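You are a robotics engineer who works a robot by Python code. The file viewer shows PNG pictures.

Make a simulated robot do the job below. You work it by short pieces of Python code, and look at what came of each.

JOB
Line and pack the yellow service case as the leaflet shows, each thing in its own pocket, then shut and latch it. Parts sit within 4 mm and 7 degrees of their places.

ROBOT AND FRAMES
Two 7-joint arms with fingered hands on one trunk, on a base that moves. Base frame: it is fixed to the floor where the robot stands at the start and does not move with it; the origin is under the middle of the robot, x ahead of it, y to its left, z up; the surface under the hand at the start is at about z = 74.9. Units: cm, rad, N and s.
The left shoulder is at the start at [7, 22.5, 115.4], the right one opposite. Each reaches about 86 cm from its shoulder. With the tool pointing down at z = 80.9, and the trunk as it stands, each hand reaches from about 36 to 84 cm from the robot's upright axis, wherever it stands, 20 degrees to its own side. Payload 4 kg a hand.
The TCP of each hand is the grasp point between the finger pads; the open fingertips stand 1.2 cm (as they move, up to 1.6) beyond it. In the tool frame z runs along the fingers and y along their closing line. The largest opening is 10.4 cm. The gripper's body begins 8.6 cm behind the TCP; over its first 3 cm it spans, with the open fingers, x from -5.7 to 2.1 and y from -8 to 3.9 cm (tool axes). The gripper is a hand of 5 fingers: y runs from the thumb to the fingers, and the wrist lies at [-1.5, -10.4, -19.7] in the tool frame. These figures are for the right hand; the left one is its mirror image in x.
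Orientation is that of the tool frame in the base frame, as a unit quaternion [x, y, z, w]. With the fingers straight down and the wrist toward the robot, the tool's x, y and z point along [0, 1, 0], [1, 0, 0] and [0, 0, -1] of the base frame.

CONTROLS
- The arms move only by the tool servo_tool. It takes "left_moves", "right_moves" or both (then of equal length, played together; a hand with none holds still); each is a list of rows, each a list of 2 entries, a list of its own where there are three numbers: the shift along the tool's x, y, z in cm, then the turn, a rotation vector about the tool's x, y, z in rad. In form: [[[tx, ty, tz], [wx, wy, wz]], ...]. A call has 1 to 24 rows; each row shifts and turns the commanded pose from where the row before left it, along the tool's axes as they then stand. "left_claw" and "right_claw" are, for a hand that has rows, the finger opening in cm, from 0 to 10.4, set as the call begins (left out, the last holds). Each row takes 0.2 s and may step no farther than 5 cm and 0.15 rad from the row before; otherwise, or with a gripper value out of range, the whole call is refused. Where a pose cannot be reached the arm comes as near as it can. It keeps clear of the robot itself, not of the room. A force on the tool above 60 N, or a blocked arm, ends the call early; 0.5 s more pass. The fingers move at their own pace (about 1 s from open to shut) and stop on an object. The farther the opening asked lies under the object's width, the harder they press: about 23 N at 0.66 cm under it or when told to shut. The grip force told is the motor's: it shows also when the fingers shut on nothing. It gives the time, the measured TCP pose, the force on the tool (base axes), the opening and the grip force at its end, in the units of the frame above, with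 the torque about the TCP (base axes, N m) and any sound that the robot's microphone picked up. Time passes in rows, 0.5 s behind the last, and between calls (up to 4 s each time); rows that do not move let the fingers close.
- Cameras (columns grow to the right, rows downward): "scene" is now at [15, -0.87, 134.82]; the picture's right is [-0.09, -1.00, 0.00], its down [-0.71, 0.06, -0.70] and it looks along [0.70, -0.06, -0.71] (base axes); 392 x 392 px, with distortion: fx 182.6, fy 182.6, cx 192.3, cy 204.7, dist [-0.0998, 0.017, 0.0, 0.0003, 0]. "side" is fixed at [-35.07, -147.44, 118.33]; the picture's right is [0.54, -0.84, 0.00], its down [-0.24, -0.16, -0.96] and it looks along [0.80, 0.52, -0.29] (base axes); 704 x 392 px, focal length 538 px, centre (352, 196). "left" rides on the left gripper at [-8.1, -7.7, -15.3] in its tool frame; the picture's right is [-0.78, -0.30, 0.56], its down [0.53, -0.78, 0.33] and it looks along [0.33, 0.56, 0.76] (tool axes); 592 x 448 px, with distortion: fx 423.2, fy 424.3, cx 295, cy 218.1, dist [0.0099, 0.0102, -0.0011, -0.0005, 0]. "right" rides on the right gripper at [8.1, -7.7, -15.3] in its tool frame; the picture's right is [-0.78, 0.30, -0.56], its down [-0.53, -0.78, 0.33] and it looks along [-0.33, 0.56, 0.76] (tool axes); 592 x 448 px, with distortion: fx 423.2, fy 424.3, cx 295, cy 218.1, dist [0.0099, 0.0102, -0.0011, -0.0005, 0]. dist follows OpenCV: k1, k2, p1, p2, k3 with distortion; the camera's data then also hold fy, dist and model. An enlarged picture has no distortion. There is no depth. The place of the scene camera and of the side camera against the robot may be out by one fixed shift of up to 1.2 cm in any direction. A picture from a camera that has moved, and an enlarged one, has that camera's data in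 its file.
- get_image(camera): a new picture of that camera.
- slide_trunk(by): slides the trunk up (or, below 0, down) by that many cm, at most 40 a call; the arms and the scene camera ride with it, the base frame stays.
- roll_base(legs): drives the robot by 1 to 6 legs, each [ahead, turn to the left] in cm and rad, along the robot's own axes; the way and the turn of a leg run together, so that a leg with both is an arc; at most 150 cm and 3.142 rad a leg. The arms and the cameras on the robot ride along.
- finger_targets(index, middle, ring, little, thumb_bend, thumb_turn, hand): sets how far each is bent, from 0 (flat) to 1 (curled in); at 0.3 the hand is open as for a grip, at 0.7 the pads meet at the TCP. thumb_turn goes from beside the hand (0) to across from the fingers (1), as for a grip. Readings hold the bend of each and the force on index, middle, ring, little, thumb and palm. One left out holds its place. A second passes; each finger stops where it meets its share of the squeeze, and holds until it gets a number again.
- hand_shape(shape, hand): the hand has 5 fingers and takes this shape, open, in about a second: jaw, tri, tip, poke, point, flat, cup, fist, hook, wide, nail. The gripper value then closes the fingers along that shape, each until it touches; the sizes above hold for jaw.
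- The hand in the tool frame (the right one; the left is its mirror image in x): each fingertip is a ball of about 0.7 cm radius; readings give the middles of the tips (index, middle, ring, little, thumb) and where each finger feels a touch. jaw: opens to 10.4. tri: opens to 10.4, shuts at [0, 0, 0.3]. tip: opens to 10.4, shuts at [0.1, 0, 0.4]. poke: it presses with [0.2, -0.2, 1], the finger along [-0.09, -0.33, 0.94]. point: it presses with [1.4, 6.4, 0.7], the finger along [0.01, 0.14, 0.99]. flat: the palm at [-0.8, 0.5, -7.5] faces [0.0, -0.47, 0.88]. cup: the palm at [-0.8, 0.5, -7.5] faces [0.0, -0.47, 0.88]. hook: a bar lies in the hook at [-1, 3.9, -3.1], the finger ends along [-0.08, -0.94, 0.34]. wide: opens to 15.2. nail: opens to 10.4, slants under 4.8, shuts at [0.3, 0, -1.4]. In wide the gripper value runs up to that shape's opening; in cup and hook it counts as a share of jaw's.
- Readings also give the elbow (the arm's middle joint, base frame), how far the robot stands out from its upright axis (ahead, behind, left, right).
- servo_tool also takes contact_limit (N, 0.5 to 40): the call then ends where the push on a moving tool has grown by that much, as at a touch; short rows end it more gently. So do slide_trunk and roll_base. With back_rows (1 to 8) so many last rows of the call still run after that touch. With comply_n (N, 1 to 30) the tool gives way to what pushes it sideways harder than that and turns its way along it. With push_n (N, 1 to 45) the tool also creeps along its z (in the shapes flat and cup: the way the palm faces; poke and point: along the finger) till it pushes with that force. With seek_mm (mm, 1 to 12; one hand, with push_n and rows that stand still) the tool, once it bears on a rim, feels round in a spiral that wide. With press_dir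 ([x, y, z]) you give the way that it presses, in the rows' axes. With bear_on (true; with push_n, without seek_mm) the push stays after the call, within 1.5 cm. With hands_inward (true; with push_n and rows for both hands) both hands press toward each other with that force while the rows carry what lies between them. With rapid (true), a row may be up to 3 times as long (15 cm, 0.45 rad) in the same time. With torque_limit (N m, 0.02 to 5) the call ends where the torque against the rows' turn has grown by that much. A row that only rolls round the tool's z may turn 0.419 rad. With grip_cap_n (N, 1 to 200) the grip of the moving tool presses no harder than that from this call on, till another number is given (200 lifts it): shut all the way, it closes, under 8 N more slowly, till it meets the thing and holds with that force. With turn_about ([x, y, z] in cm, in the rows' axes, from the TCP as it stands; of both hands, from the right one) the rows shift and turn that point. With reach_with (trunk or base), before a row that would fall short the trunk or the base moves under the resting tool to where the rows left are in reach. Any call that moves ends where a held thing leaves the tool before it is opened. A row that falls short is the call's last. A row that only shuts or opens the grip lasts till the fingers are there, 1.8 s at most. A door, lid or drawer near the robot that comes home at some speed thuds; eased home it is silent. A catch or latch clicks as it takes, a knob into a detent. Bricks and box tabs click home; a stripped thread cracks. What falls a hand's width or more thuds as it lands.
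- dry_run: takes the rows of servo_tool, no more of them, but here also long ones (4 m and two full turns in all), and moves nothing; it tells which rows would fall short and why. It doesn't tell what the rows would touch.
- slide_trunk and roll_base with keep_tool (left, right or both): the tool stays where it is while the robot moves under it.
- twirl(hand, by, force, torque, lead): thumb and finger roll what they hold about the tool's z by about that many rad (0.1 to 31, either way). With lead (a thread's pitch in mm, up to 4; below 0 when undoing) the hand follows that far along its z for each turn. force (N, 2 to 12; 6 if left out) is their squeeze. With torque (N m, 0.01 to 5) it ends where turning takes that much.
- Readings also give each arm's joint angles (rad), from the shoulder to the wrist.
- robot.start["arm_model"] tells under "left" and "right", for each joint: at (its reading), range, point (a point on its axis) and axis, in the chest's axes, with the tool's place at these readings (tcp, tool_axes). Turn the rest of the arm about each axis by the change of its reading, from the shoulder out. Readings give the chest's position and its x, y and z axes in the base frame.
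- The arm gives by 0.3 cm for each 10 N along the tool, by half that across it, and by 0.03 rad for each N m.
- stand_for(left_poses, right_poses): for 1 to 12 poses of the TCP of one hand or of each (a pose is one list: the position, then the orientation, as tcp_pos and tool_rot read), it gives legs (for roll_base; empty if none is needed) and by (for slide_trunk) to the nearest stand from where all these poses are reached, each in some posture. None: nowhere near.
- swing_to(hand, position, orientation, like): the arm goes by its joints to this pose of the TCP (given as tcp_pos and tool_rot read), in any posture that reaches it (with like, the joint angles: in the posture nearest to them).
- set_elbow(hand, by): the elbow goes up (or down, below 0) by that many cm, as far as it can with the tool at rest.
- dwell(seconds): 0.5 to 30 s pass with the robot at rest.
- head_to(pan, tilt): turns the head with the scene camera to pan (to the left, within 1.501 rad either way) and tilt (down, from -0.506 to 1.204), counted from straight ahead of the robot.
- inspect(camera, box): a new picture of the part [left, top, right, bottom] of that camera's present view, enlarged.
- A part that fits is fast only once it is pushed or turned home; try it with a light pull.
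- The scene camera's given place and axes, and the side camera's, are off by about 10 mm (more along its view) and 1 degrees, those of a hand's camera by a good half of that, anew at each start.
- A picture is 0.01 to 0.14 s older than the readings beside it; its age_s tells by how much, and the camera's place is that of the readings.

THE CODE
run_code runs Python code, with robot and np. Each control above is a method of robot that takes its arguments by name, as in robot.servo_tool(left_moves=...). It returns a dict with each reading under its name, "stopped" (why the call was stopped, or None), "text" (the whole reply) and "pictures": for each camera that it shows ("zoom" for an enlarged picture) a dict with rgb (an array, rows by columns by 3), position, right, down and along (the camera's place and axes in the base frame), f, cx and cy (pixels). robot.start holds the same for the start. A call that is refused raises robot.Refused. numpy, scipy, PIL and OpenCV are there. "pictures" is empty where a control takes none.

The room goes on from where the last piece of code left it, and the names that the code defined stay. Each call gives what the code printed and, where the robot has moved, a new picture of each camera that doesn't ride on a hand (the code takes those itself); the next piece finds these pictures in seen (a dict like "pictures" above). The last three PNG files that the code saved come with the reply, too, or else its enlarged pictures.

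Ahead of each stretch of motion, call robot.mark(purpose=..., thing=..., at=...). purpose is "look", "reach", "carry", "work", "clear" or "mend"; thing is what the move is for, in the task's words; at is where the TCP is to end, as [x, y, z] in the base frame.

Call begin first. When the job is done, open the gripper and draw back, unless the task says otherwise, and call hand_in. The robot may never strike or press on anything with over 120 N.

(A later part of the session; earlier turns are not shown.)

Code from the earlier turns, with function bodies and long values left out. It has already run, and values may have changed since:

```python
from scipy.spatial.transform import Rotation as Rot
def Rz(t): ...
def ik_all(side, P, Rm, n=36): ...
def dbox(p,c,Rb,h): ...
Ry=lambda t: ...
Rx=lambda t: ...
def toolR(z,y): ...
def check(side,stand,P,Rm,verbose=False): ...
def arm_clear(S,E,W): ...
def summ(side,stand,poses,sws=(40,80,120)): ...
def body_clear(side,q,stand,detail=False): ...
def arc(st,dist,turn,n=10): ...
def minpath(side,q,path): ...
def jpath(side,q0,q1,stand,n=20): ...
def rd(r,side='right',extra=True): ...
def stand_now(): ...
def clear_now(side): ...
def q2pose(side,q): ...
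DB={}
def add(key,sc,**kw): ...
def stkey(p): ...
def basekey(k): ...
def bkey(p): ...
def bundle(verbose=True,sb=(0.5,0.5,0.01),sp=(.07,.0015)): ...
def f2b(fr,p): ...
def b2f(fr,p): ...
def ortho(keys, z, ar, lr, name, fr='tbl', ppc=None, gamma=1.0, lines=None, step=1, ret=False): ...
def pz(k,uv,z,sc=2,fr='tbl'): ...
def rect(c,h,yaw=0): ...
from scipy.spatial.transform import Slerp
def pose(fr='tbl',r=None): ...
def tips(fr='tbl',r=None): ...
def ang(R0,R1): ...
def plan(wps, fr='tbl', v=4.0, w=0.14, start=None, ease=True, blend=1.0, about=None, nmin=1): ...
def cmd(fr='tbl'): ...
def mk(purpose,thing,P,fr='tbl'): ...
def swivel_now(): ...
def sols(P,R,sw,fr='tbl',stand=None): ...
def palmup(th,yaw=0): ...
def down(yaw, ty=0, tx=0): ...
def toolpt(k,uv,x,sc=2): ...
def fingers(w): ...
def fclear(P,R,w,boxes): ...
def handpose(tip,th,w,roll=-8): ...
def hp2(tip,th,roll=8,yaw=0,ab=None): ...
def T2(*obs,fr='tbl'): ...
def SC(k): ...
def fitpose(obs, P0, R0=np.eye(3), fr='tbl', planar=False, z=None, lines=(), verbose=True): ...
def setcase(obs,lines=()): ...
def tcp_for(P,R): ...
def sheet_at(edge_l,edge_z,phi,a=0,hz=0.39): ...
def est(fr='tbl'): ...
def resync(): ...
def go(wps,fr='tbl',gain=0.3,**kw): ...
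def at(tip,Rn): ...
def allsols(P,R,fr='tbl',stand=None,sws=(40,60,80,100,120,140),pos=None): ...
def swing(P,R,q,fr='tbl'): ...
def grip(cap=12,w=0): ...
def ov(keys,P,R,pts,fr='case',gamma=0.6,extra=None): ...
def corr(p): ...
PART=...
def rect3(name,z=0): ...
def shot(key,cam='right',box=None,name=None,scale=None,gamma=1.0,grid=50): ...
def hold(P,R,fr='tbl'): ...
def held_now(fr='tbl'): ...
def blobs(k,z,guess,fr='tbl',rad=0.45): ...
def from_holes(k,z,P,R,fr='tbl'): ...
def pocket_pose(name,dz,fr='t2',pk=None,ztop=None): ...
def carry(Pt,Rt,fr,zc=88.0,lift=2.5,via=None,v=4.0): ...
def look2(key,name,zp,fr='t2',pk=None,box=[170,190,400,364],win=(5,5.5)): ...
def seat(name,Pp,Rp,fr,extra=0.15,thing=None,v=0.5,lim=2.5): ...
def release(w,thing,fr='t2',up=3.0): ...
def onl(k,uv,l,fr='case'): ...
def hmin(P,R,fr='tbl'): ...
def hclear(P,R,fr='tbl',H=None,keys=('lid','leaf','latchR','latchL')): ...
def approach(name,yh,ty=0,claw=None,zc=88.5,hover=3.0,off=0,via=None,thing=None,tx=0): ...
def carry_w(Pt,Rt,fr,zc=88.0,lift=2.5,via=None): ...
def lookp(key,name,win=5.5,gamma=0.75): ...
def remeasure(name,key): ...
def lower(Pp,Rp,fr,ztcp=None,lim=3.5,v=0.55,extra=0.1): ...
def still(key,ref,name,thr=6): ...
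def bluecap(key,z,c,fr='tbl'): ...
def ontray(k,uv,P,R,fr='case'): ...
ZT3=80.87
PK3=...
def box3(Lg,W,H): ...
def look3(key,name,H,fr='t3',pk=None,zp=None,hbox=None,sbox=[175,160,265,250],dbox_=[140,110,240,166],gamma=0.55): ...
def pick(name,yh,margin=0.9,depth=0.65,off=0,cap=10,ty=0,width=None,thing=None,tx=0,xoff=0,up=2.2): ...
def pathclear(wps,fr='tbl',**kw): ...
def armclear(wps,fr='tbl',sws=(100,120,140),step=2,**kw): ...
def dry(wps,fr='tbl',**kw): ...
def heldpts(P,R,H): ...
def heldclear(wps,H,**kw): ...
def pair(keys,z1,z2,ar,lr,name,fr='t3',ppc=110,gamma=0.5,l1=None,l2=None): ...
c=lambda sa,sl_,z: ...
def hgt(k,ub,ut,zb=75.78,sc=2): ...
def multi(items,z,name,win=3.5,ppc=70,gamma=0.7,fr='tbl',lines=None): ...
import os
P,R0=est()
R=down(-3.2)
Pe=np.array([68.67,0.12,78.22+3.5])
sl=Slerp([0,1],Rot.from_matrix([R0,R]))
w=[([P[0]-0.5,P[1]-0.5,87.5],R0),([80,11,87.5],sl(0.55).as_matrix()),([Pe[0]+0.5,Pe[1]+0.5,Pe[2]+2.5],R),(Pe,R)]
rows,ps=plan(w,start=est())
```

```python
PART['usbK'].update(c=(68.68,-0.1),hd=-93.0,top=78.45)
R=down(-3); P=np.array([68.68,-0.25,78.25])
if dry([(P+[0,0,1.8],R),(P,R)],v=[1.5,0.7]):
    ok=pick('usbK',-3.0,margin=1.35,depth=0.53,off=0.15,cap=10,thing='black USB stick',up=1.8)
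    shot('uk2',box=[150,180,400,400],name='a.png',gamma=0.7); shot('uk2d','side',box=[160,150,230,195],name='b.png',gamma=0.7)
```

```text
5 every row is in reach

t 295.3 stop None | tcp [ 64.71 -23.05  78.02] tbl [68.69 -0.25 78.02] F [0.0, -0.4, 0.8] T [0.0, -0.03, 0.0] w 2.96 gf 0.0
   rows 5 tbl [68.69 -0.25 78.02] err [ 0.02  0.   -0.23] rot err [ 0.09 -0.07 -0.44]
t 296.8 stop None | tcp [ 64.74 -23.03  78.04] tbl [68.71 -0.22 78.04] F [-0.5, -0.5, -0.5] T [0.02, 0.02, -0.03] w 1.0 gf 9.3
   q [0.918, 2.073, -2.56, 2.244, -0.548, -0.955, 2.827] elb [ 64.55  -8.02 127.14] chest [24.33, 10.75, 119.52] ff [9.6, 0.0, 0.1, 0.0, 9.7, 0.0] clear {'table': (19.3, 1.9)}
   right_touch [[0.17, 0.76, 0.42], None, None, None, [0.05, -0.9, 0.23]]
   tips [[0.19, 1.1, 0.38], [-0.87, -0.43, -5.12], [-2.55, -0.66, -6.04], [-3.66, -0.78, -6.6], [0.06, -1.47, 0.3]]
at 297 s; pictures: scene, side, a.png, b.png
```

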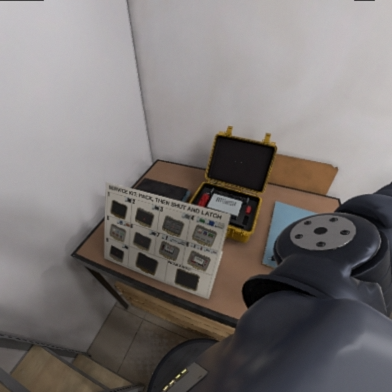

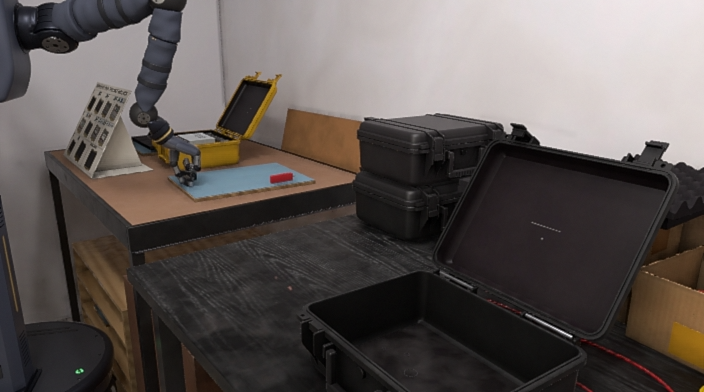

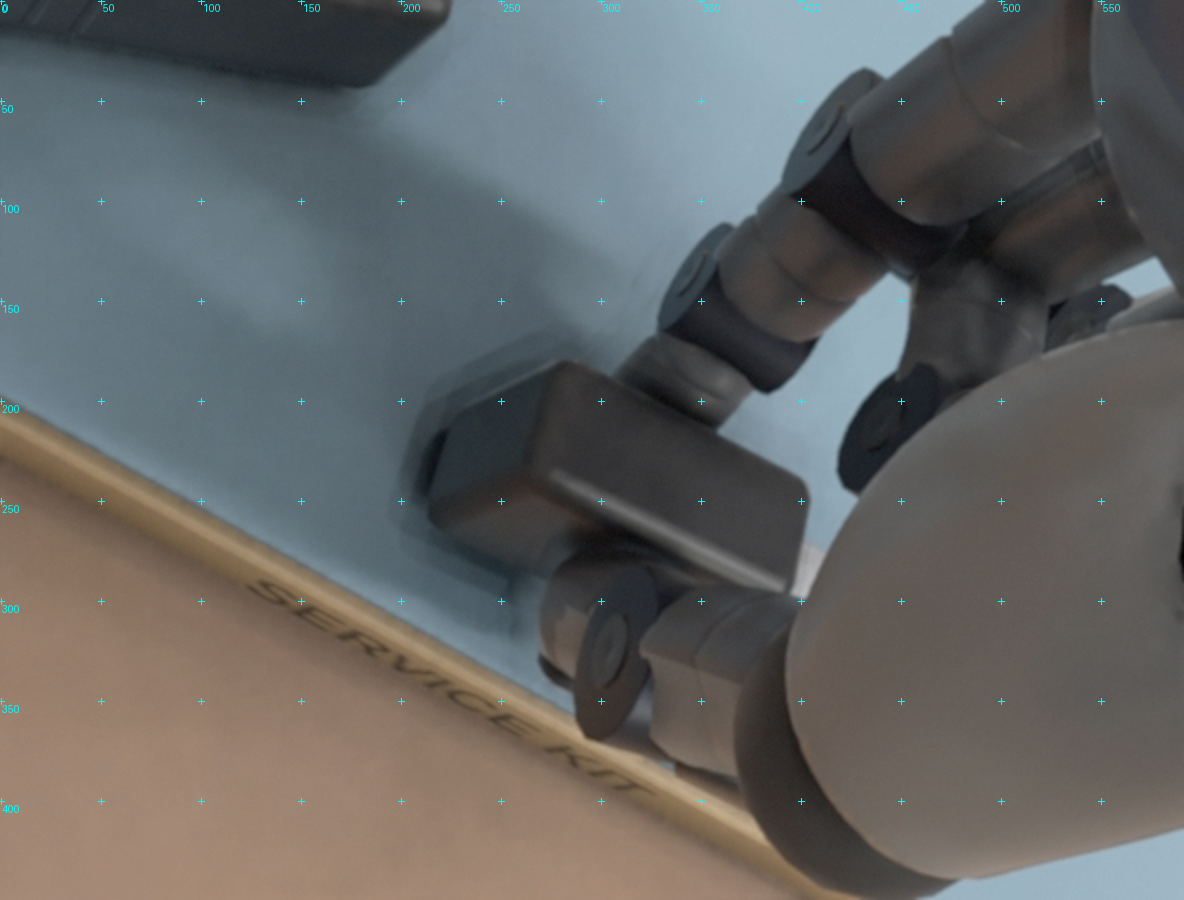

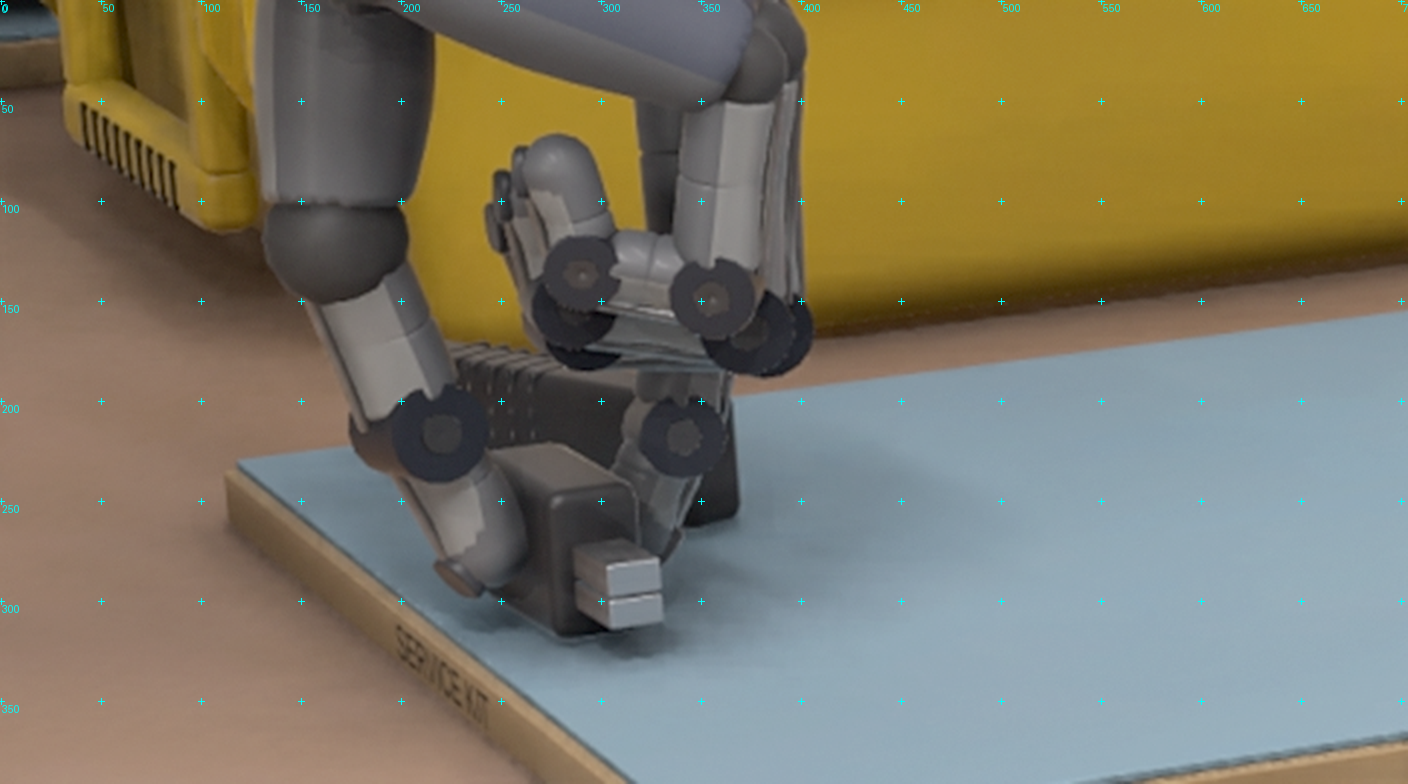

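```python
hold(np.array([68.75,-0.12,78.45]),Rz(np.radians(-93-90)))
Pp=np.array([-3.8,-10.25,ZT3+0.55+2.44]); Rp=Rz(np.radians(-90)); Pt,Rt=tcp_for(Pp,Rp); print(Pt)
w=carry_w(Pt,Rt,'t3',zc=88.0,lift=3.5,via=[75.5,8.0]); print([np.round(x[0],1) for x in w])
dry(w,v=[2.5,4,4,2.2]); print(pathclear(w)); heldclear(w,2.44); armclear(w,sws=(60,100,140,160))
```

```text
[ -3.67 -10.31  83.59]
[array([68.7, -0.2, 81.7]), array([75.5,  8. , 88. ]), array([81. , 23.8, 87.5]), array([81. , 23.8, 83.6])]
16 every row is in reach

(14, {'lid': (11.5, 4), 'leaf': (11.9, 6), 'latchR': (22.5, 4), 'latchL': (28.7, 4)})
[(31.8, 19.1), (31.5, 19.1), (30.2, 18.0), (28.7, 16.4), (27.1, 14.8), (25.6, 13.3), (23.8, 11.8), (21.7, 10.1), (19.4, 7.8), (17.3, 5.2), (15.7, 2.9), (14.6, 2.0), (13.9, 1.5), (13.4, -0.1), (13.4, -2.1)]
   [69.0, -0.0, 78.0] 31 {60: (18.5, 0.2)}
   [70.0, 1.0, 82.0] 29 {60: (20.7, 0.1), 160: (23.5, 2.5)}
   [72.0, 4.0, 85.0] 30 {60: (21.0, -0.0), 160: (23.5, 2.5)}
   [74.0, 7.0, 87.0] 31 {60: (20.3, -0.2), 140: (23.5, 1.7), 160: (23.5, 2.8)}
   [77.0, 11.0, 88.0] 33 {60: (19.9, -0.4), 140: (23.5, 2.0)}
   [79.0, 17.0, 88.0] 36 {60: (20.1, -0.5), 100: (22.3, -0.4), 160: (22.3, -2.8)}
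   [80.0, 22.0, 87.0] 40 {60: (20.5, -0.7), 100: (20.7, -0.7), 160: (20.7, -2.5)}
   [81.0, 24.0, 84.0] 42 {60: (17.5, -0.8), 100: (17.5, -0.8), 160: (17.5, -2.5)}
   [81.0, 24.0, 84.0] 42 {60: (17.5, -0.8), 100: (17.5, -0.8), 160: (17.5, -2.5)}
at 297 s; pictures: scene, side
```

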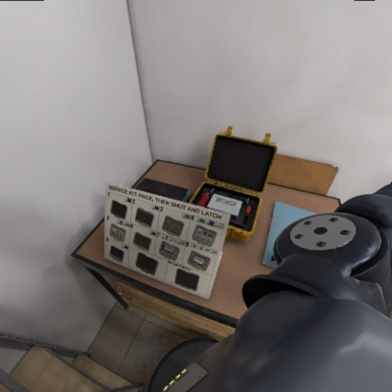

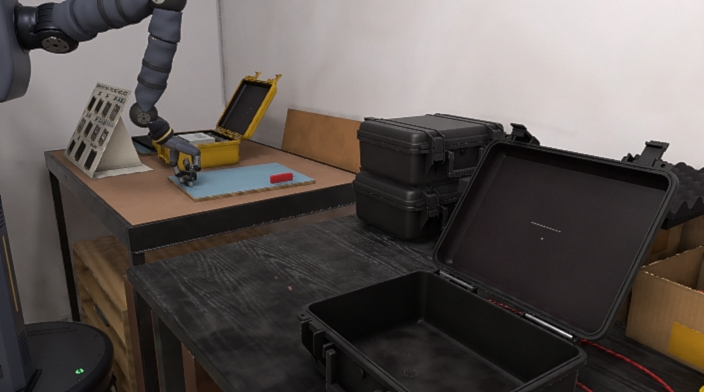

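```python
mk('carry','black USB stick',[-3.67,-10.31,82.3],'t3')
r=go(w,v=[2.5,4,4,2.2]); print(swivel_now())
look3('uk3','usbK',2.44,hbox=[150,170,400,360],sbox=[228,200,258,230],dbox_=[175,110,235,150],gamma=0.45)
```

```text
t 300.5 stop None | tcp [84.12 -4.39 83.75] tbl [80.8  23.8  83.75] F [-0.3, 0.7, -0.2] T [0.01, 0.0, -0.01] w 1.01 gf 10.1
   q [1.318, 1.986, -1.95, 1.847, -0.965, 0.461, 2.121] elb [ 66.54  -7.13 121.35] chest [24.55, 10.77, 119.26] ff [10.5, 0.0, 0.1, 0.0, 10.5, 0.1] clear {'table': (25.1, 7.6), 'case': (17.6, -0.9)}
   right_touch [[0.08, 0.63, 0.4], None, None, None, [-0.03, -0.96, 0.39]]
   rows 16 tbl [80.8  23.8  83.75] err [-0.18 -0.03  0.16] rot err [-0.01 -0.14 -0.03]
(118.35507725502615, 41.814162816982595)
held [ -3.85 -10.26  83.91] [  0.03  -0.03 -90.01]
at 301 s; pictures: scene, side, a.png, b.png, c.png
```

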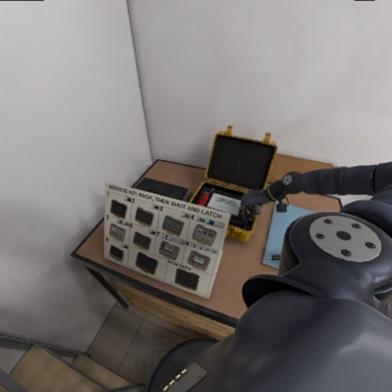

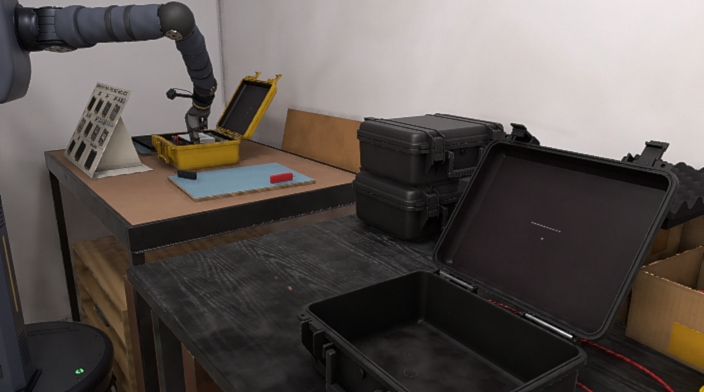

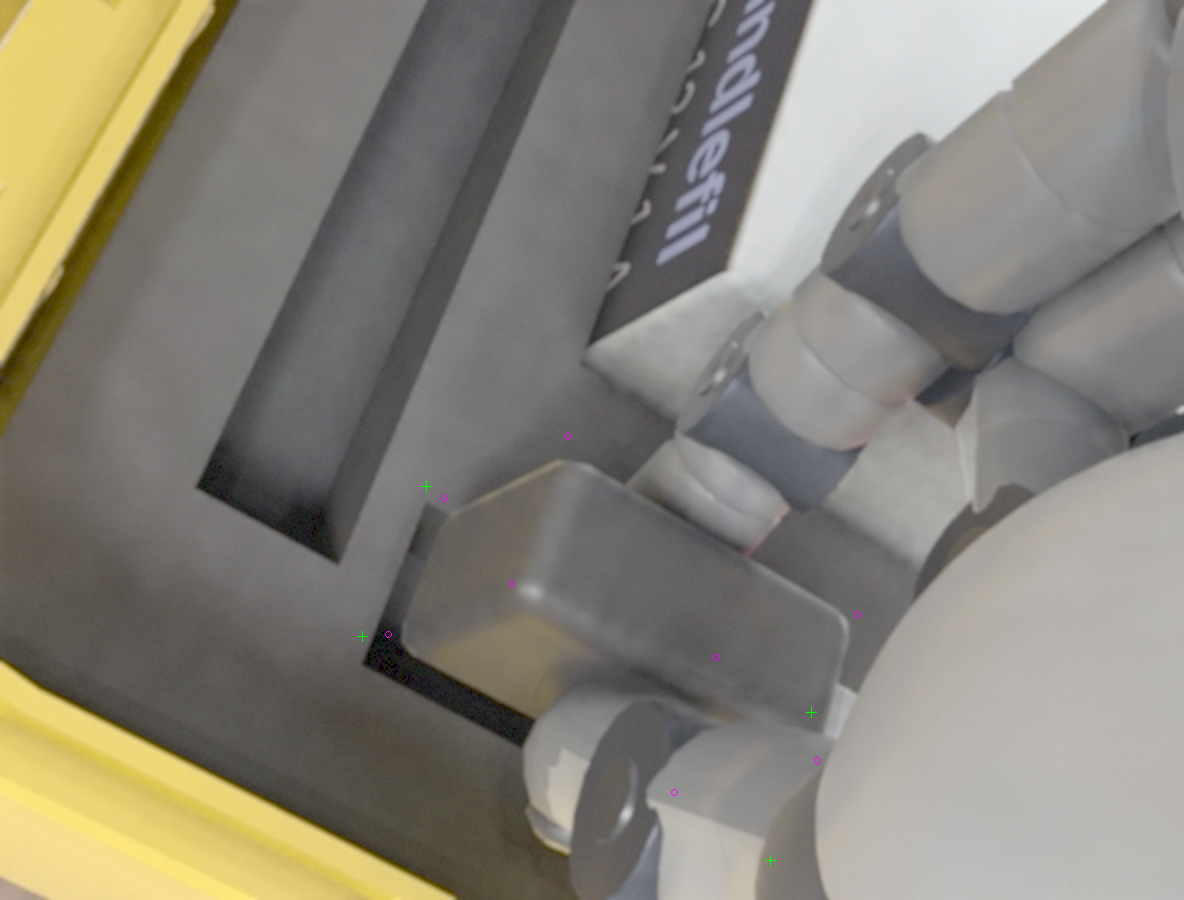

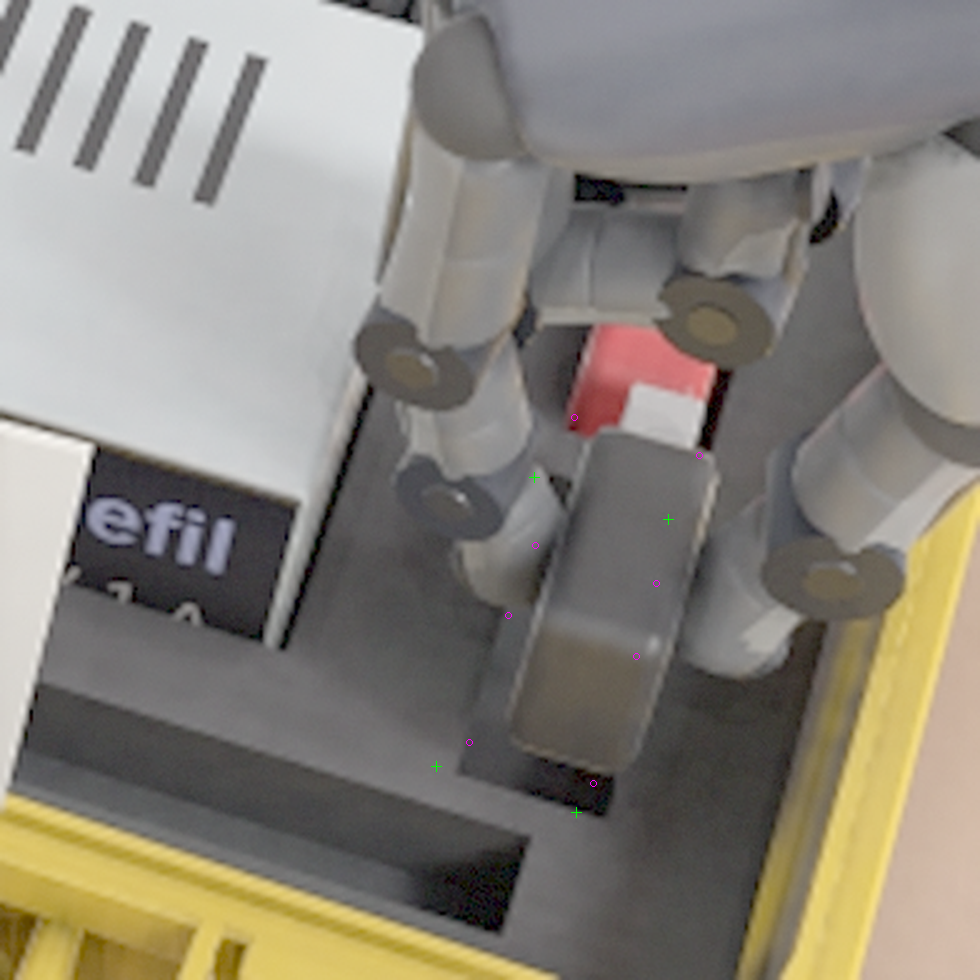

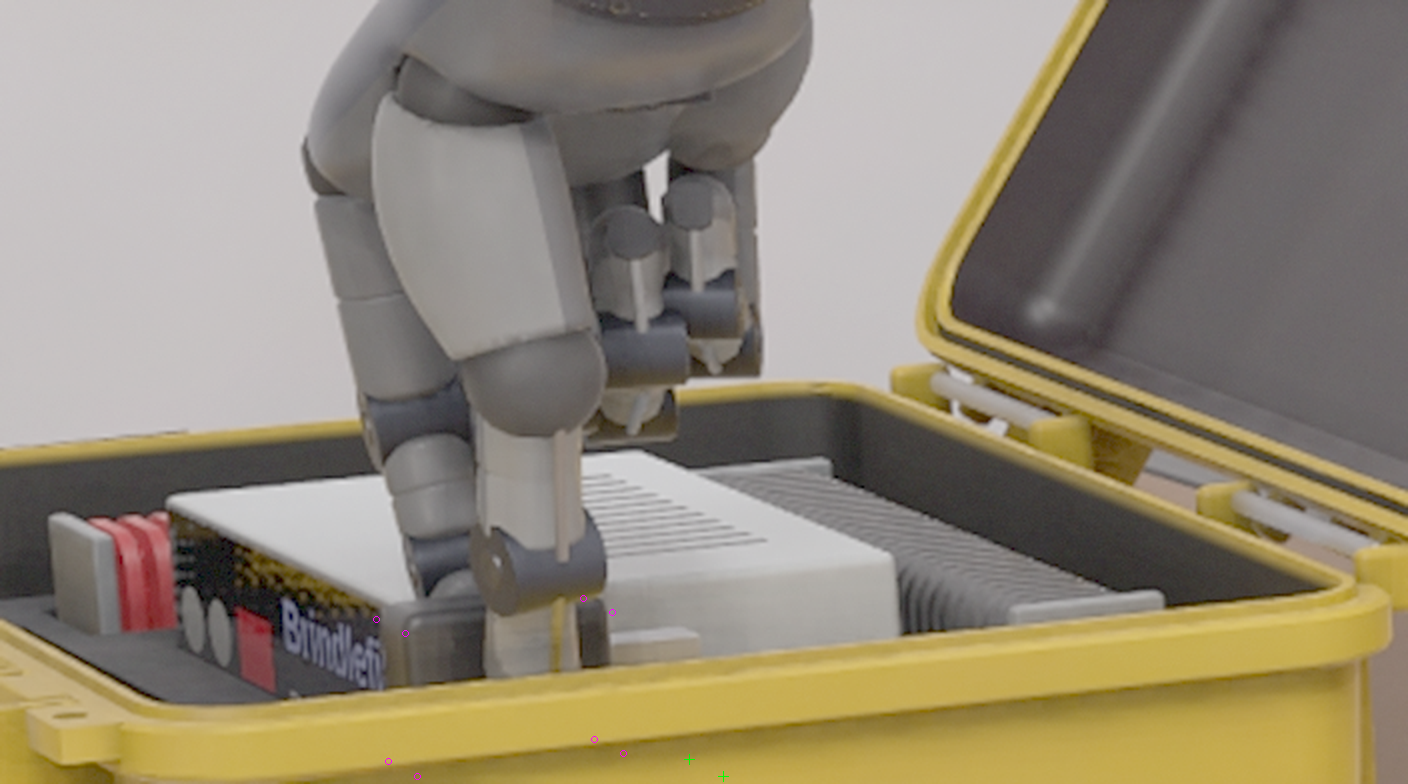

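```python
pair(['uk3'],ZT3,ZT3+0.7,(-9,-1),(-13.5,-6.5),'a.png',ppc=90,gamma=0.45,l1=[rect(PK3['usbK'],np.array(PK3['usbK'][2:])/2),rect(PK3['probeK'],np.array(PK3['probeK'][2:])/2)])
pair(['uk3s'],ZT3,ZT3+0.7,(-9,-1),(-13.5,-6.5),'b.png',ppc=90,gamma=0.45,l1=[rect(PK3['usbK'],np.array(PK3['usbK'][2:])/2),rect(PK3['probeK'],np.array(PK3['probeK'][2:])/2)])
for f in('t1.png','t2.png'): os.remove(f)
print(b2f('t3',corr(DB['uk3'])['position']),b2f('t3',corr(DB['uk3s'])['position']))
```

```text
[-12.01 -17.95  99.21] [-55.32 -10.45 137.93]
at 301 s; pictures: a.png, b.png
```

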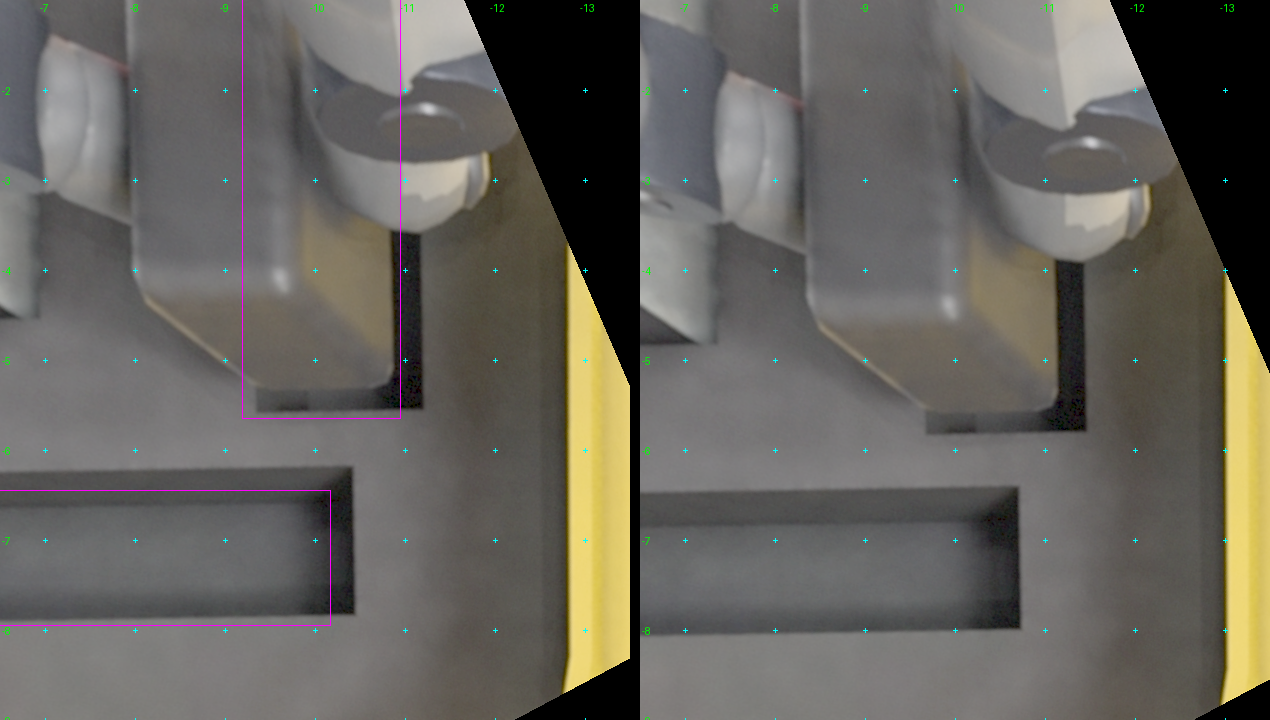

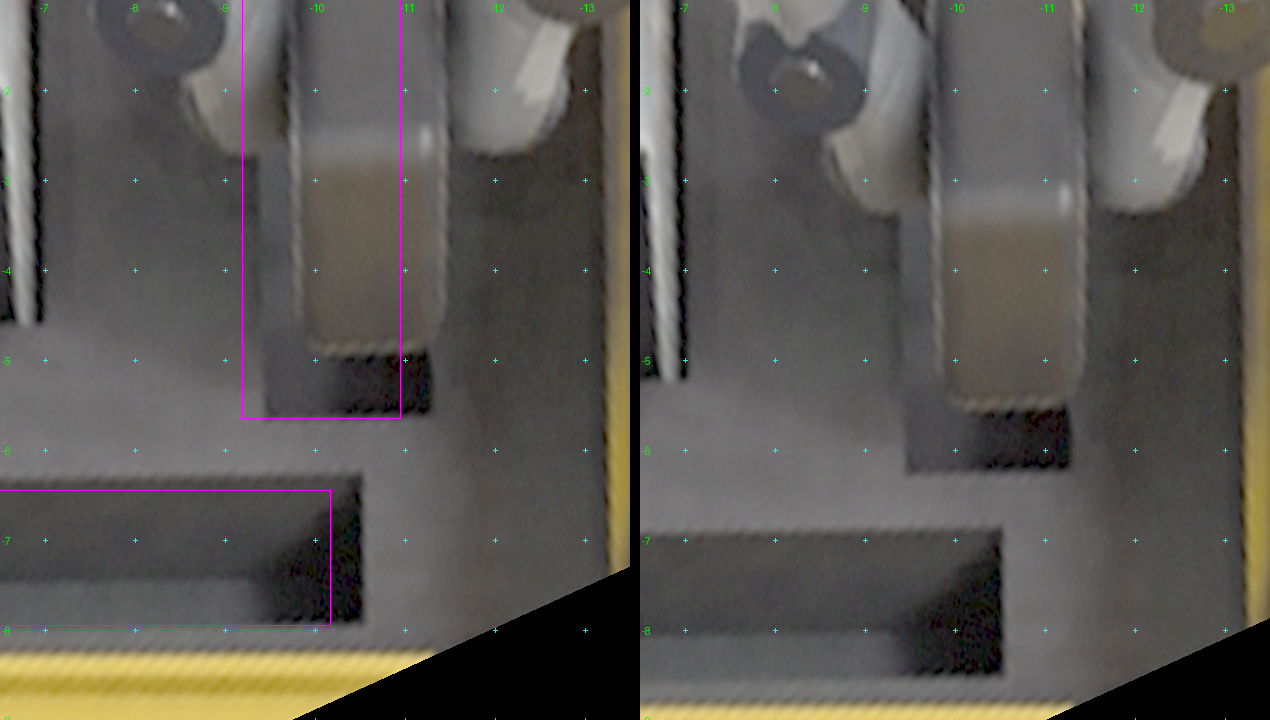

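```python
P,R=est('t3'); print(P)
r=go([([P[0]+0.2,P[1]+0.2,P[2]-0.35],R),([P[0]+0.2,P[1]+0.2,82.7],R)],fr='t3',v=0.5,contact_limit=2.5,blend=0.3)
shot('uk5',box=[150,170,400,360],name='a.png',gamma=0.45); shot('uk5s','scene',box=[228,200,258,230],name='b.png',gamma=0.45)
```

```text
[ -3.72 -10.33  83.64]
t 301.7 stop None | tcp [84.52 -4.13 82.68] tbl [81.09 24.18 82.68] F [0.2, 0.1, -0.3] T [-0.03, -0.02, -0.01] w 1.01 gf 9.9
   q [1.332, 1.958, -1.986, 1.82, -0.941, 0.436, 2.093] elb [ 67.36  -6.69 120.95] chest [24.57, 10.79, 119.26] ff [10.1, 0.0, 0.1, 0.0, 10.1, 0.0] clear {'table': (24.0, 6.6), 'case': (16.5, -1.9)}
   right_touch [[0.12, 0.7, 0.42], None, None, None, [0.08, -0.92, 0.28]]
   rows 4 t3 [-3.58 -9.96 82.68] err [-0.06  0.17 -0.02] rot err [ 0.   -0.1  -0.15]
at 302 s; pictures: scene, side, a.png, b.png
```

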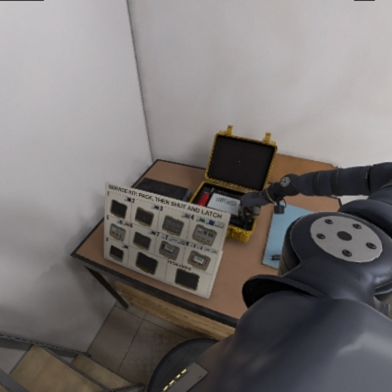

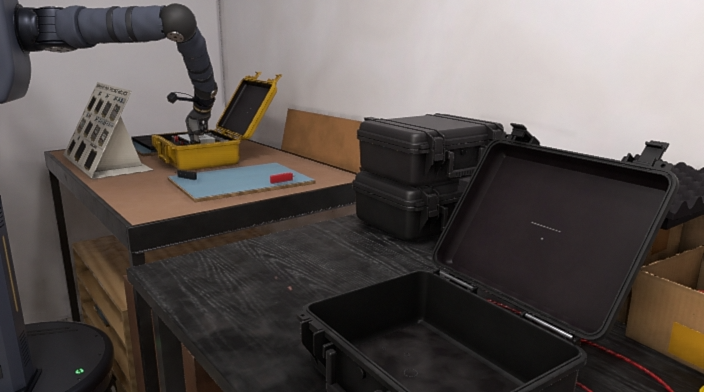

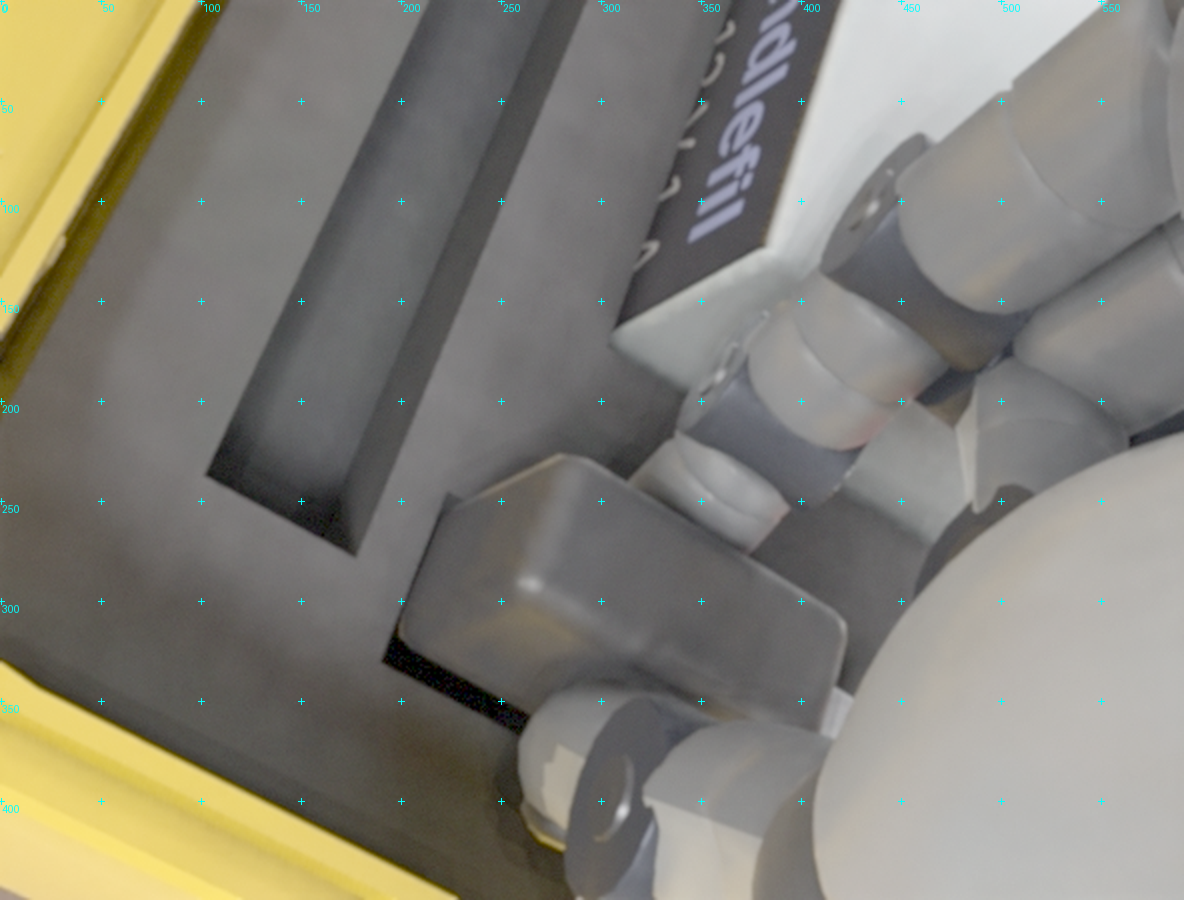

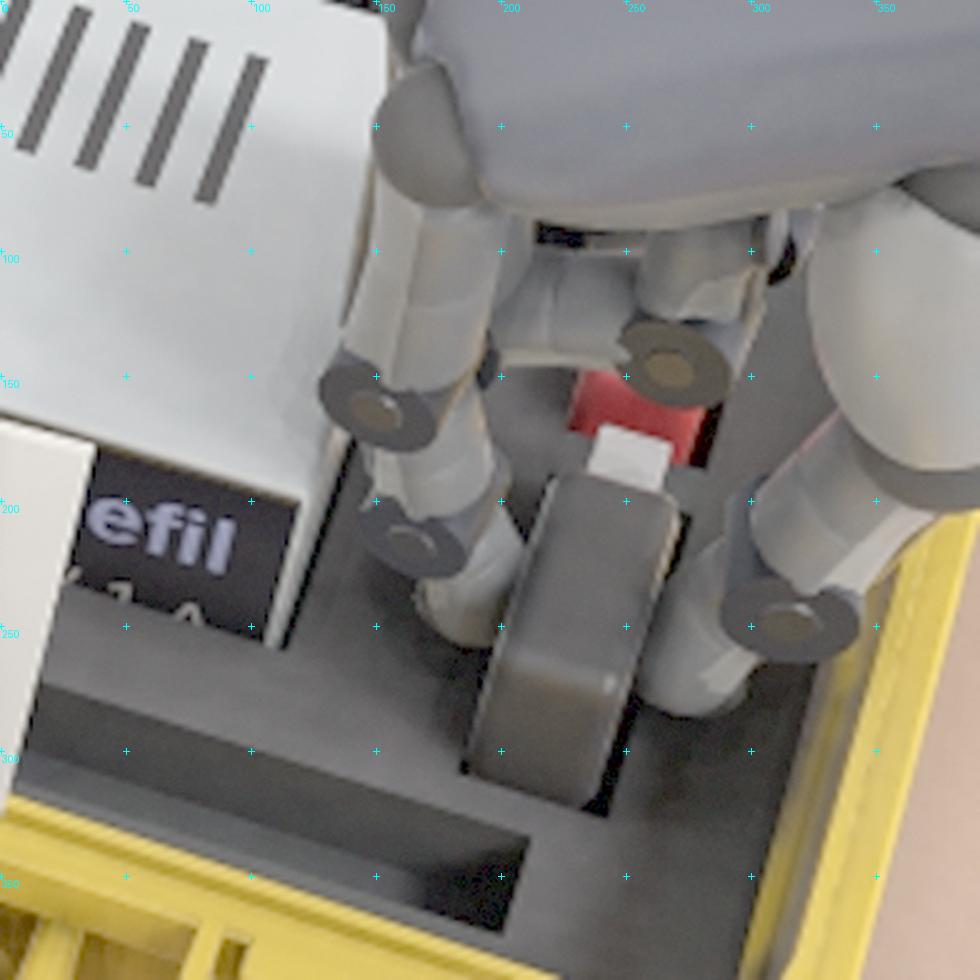

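```python
P,R=est('t3')
r=go([([P[0]-0.02,P[1]-0.06,82.3],R)],fr='t3',v=0.3,contact_limit=2.0)
r=release(1.8,'black USB stick','t3',up=3.4)
shot('uk7',box=[100,150,400,400],name='a.png',gamma=0.45); shot('uk7s','scene',box=[228,200,258,230],name='b.png',gamma=0.45); shot('uk8',name='c.png',gamma=0.5)
```

```text
t 302.4 stop None | tcp [84.46 -4.26 82.35] tbl [81.08 24.04 82.35] F [0.5, -0.8, 1.7] T [0.0, -0.03, 0.0] w 1.01 gf 9.8
   q [1.34, 1.951, -2.004, 1.813, -0.929, 0.429, 2.079] elb [ 67.47  -6.48 120.82] chest [24.53, 10.78, 119.27] ff [11.6, 0.0, 0.1, 0.0, 10.2, 0.0] clear {'table': (23.6, 6.2), 'case': (16.2, -2.3)}
   right_touch [[0.2, 0.7, 0.47], None, None, None, [0.11, -0.86, 0.27]]
   rows 2 t3 [ -3.58 -10.1   82.35] err [-0.02  0.04  0.05] rot err [-0.02  0.04 -0.11]
t 304.7 stop None | tcp [84.46 -4.4  85.81] tbl [81.13 23.9  85.81] F [0.2, -0.6, 0.3] T [-0.02, -0.02, 0.0] w 1.76 gf 0.0
   rows 6 t3 [ -3.53 -10.23  85.81] err [ 0.04 -0.1   0.09] rot err [-0.1  -0.1  -0.08]
at 305 s; pictures: scene, side, a.png, b.png, c.png
```

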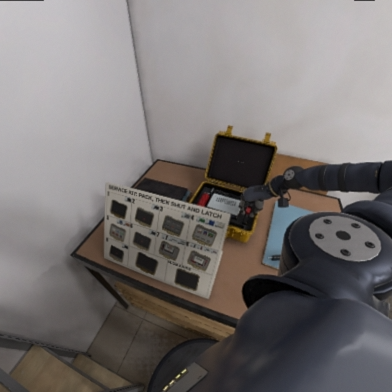

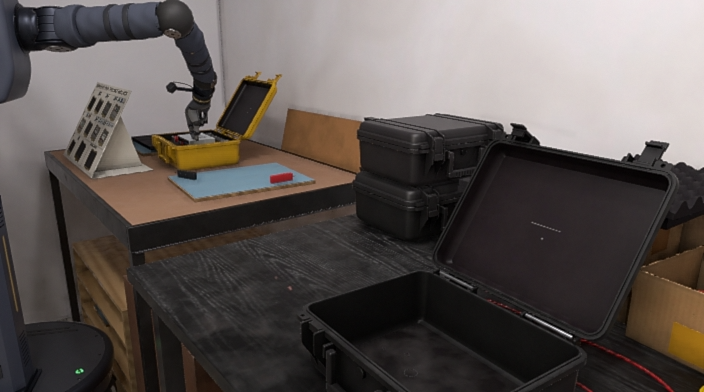

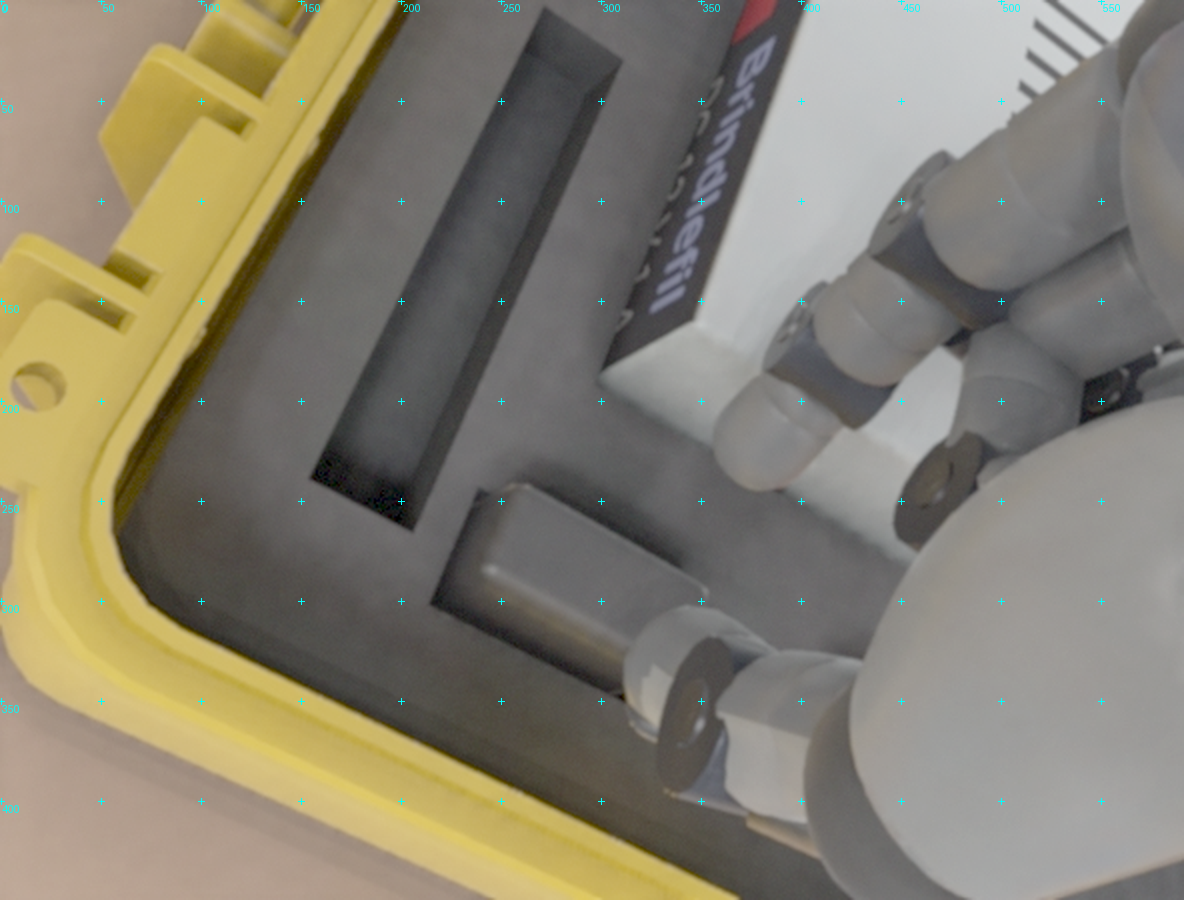

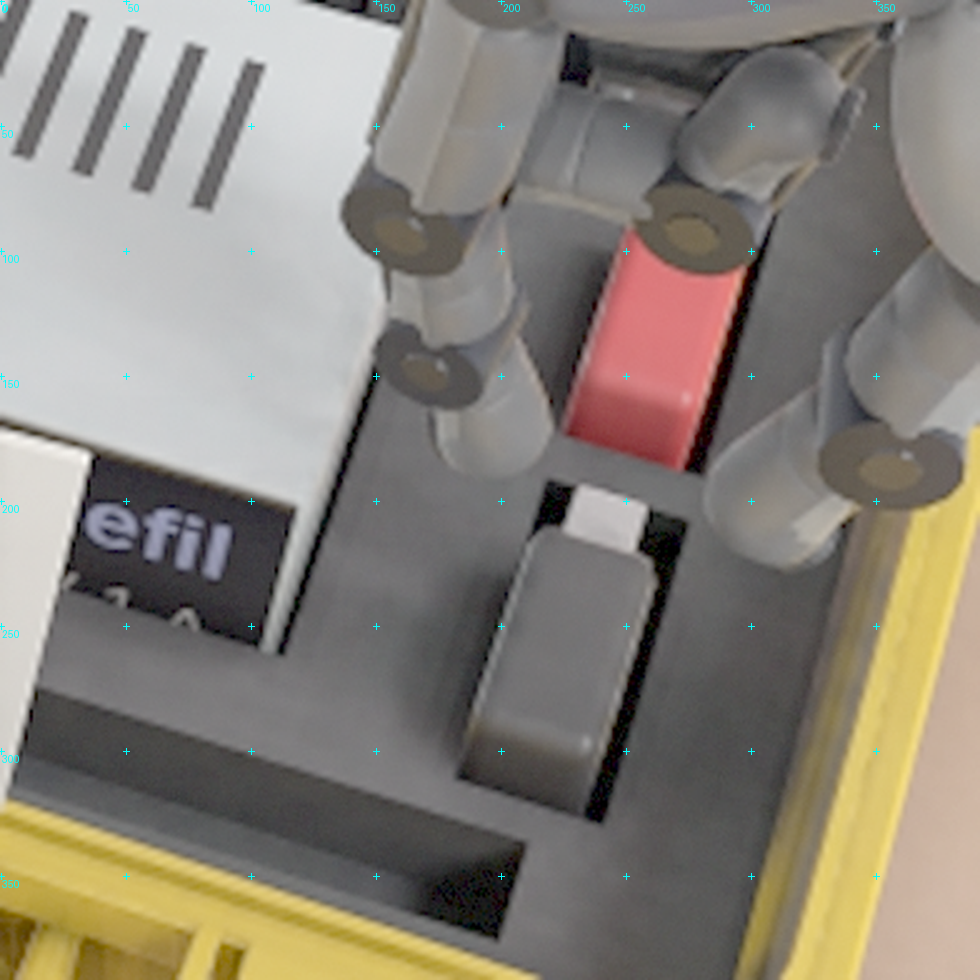

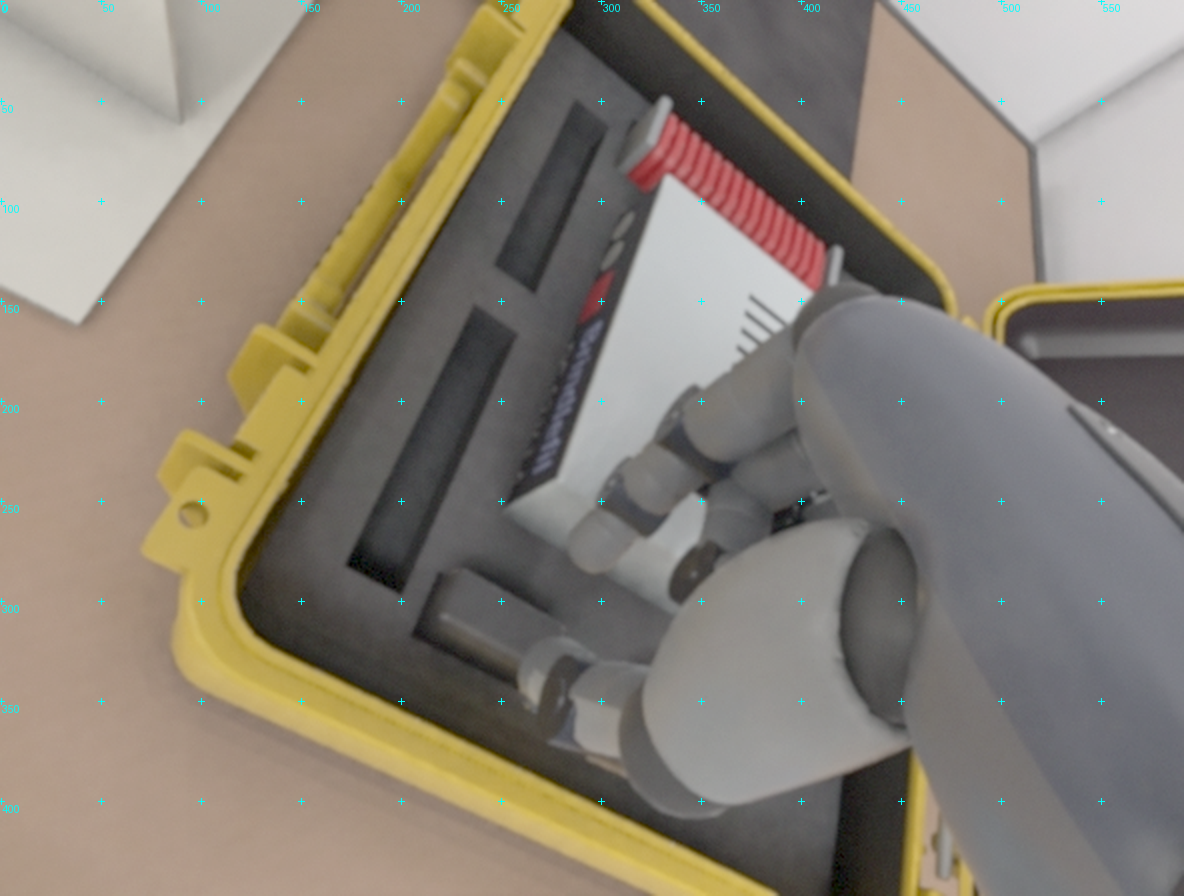

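```python
for k,pts in [('uk7',[(310,478),(414,531),(622,62),(543,7)]),('uk8',[(346,565),(402,594),(518,332),(475,305),(496,264),(535,293),(608,121),(577,100)])]:
    print(k,[np.round(pz(k,p,ZT3,2,'t3')[:2],2).tolist() for p in pts])
ortho('uk1',78.4,(66,77),(2,14),'a.png',ppc=80,gamma=0.6,lines=[rect(PART['probeK']['c'],np.array([7.3,1.15])/2,112)])
for n,y,z,fr,c in [('probeK',22,78,'tbl',PART['probeK']['c']),('probeR',-91,78,'tbl',PART['probeR']['c']),('probeK',180,82.3,'t3',(-7.1,-5)),('probeR',180,82.3,'t3',(-7.1,6.5))]:
    print(n,y); allsols([*c,z],down(y),fr=fr,sws=(60,80,100,120,140,160),pos=True)
```

```text
uk7 [[-7.83, -10.34], [-6.18, -10.3], [-6.33, -1.16], [-7.99, -1.16]]
uk8 [[-7.82, -10.31], [-6.21, -10.28], [-6.36, -1.05], [-7.95, -1.16], [-7.96, 0.71], [-6.4, 0.7], [-6.66, 10.08], [-8.09, 9.83]]
probeK 22
[71.7, 7.85, 78] d=32.1
     80 19.3 [-1.11  0.11  0.89  2.22 -2.48  0.79 -2.88]
     160 19.3 [ 1.03  2.12 -2.41  2.22  2.57  0.68 -0.73]
probeR -91
[92.85, -12.75, 78] d=56.2
     80 19.3 [-0.85  0.9   0.89  1.13 -2.56  1.53 -1.22]
     80 19.3 [ 2.3   2.24 -2.25  1.13 -2.56  1.53 -1.22]
     100 19.3 [-1.08  1.02  0.79  1.13 -2.28  1.41 -1.08]
     100 19.3 [ 2.06  2.12 -2.35  1.13 -2.28  1.41 -1.08]
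     120 19.3 [ 1.79  1.99 -2.42  1.13 -2.01  1.25 -0.97]
     140 19.3 [ 1.44  1.85 -2.38  1.13 -1.75  1.06 -0.91]
     160 19.3 [ 0.78  1.74 -2.03  1.13 -1.46  0.87 -0.9 ]
probeK 180
[-7.1, -5, 82.3] d=50.9
     60 13.4 [-0.01  0.97  0.19  1.43 -1.61  1.96  1.14]
     80 13.7 [-0.05  1.19 -0.05  1.43 -1.36  1.72  1.11]
     100 13.7 [ 0.2   1.41 -0.56  1.43 -1.1   1.5   1.04]
     120 13.7 [ 1.83  1.43 -2.45  1.43 -0.82  1.31  0.9 ]
     140 13.7 [-0.96  1.92  0.08  1.43 -0.5   1.16  0.7 ]
     160 13.7 [-0.98  2.14 -0.17  1.43 -0.13  1.09  0.45]
probeR 180
[-7.1, 6.5, 82.3] d=55.9
     60 8.2 [ 0.53  0.93 -0.35  1.15 -1.59  1.86  1.18]
     80 10.7 [ 0.72  1.08 -0.81  1.15 -1.3   1.67  1.15]
     100 12.8 [ 1.11  1.16 -1.46  1.15 -1.01  1.49  1.07]
     120 13.7 [ 1.54  1.12 -2.15  1.15 -0.7   1.34  0.94]
at 305 s; pictures: a.png
```

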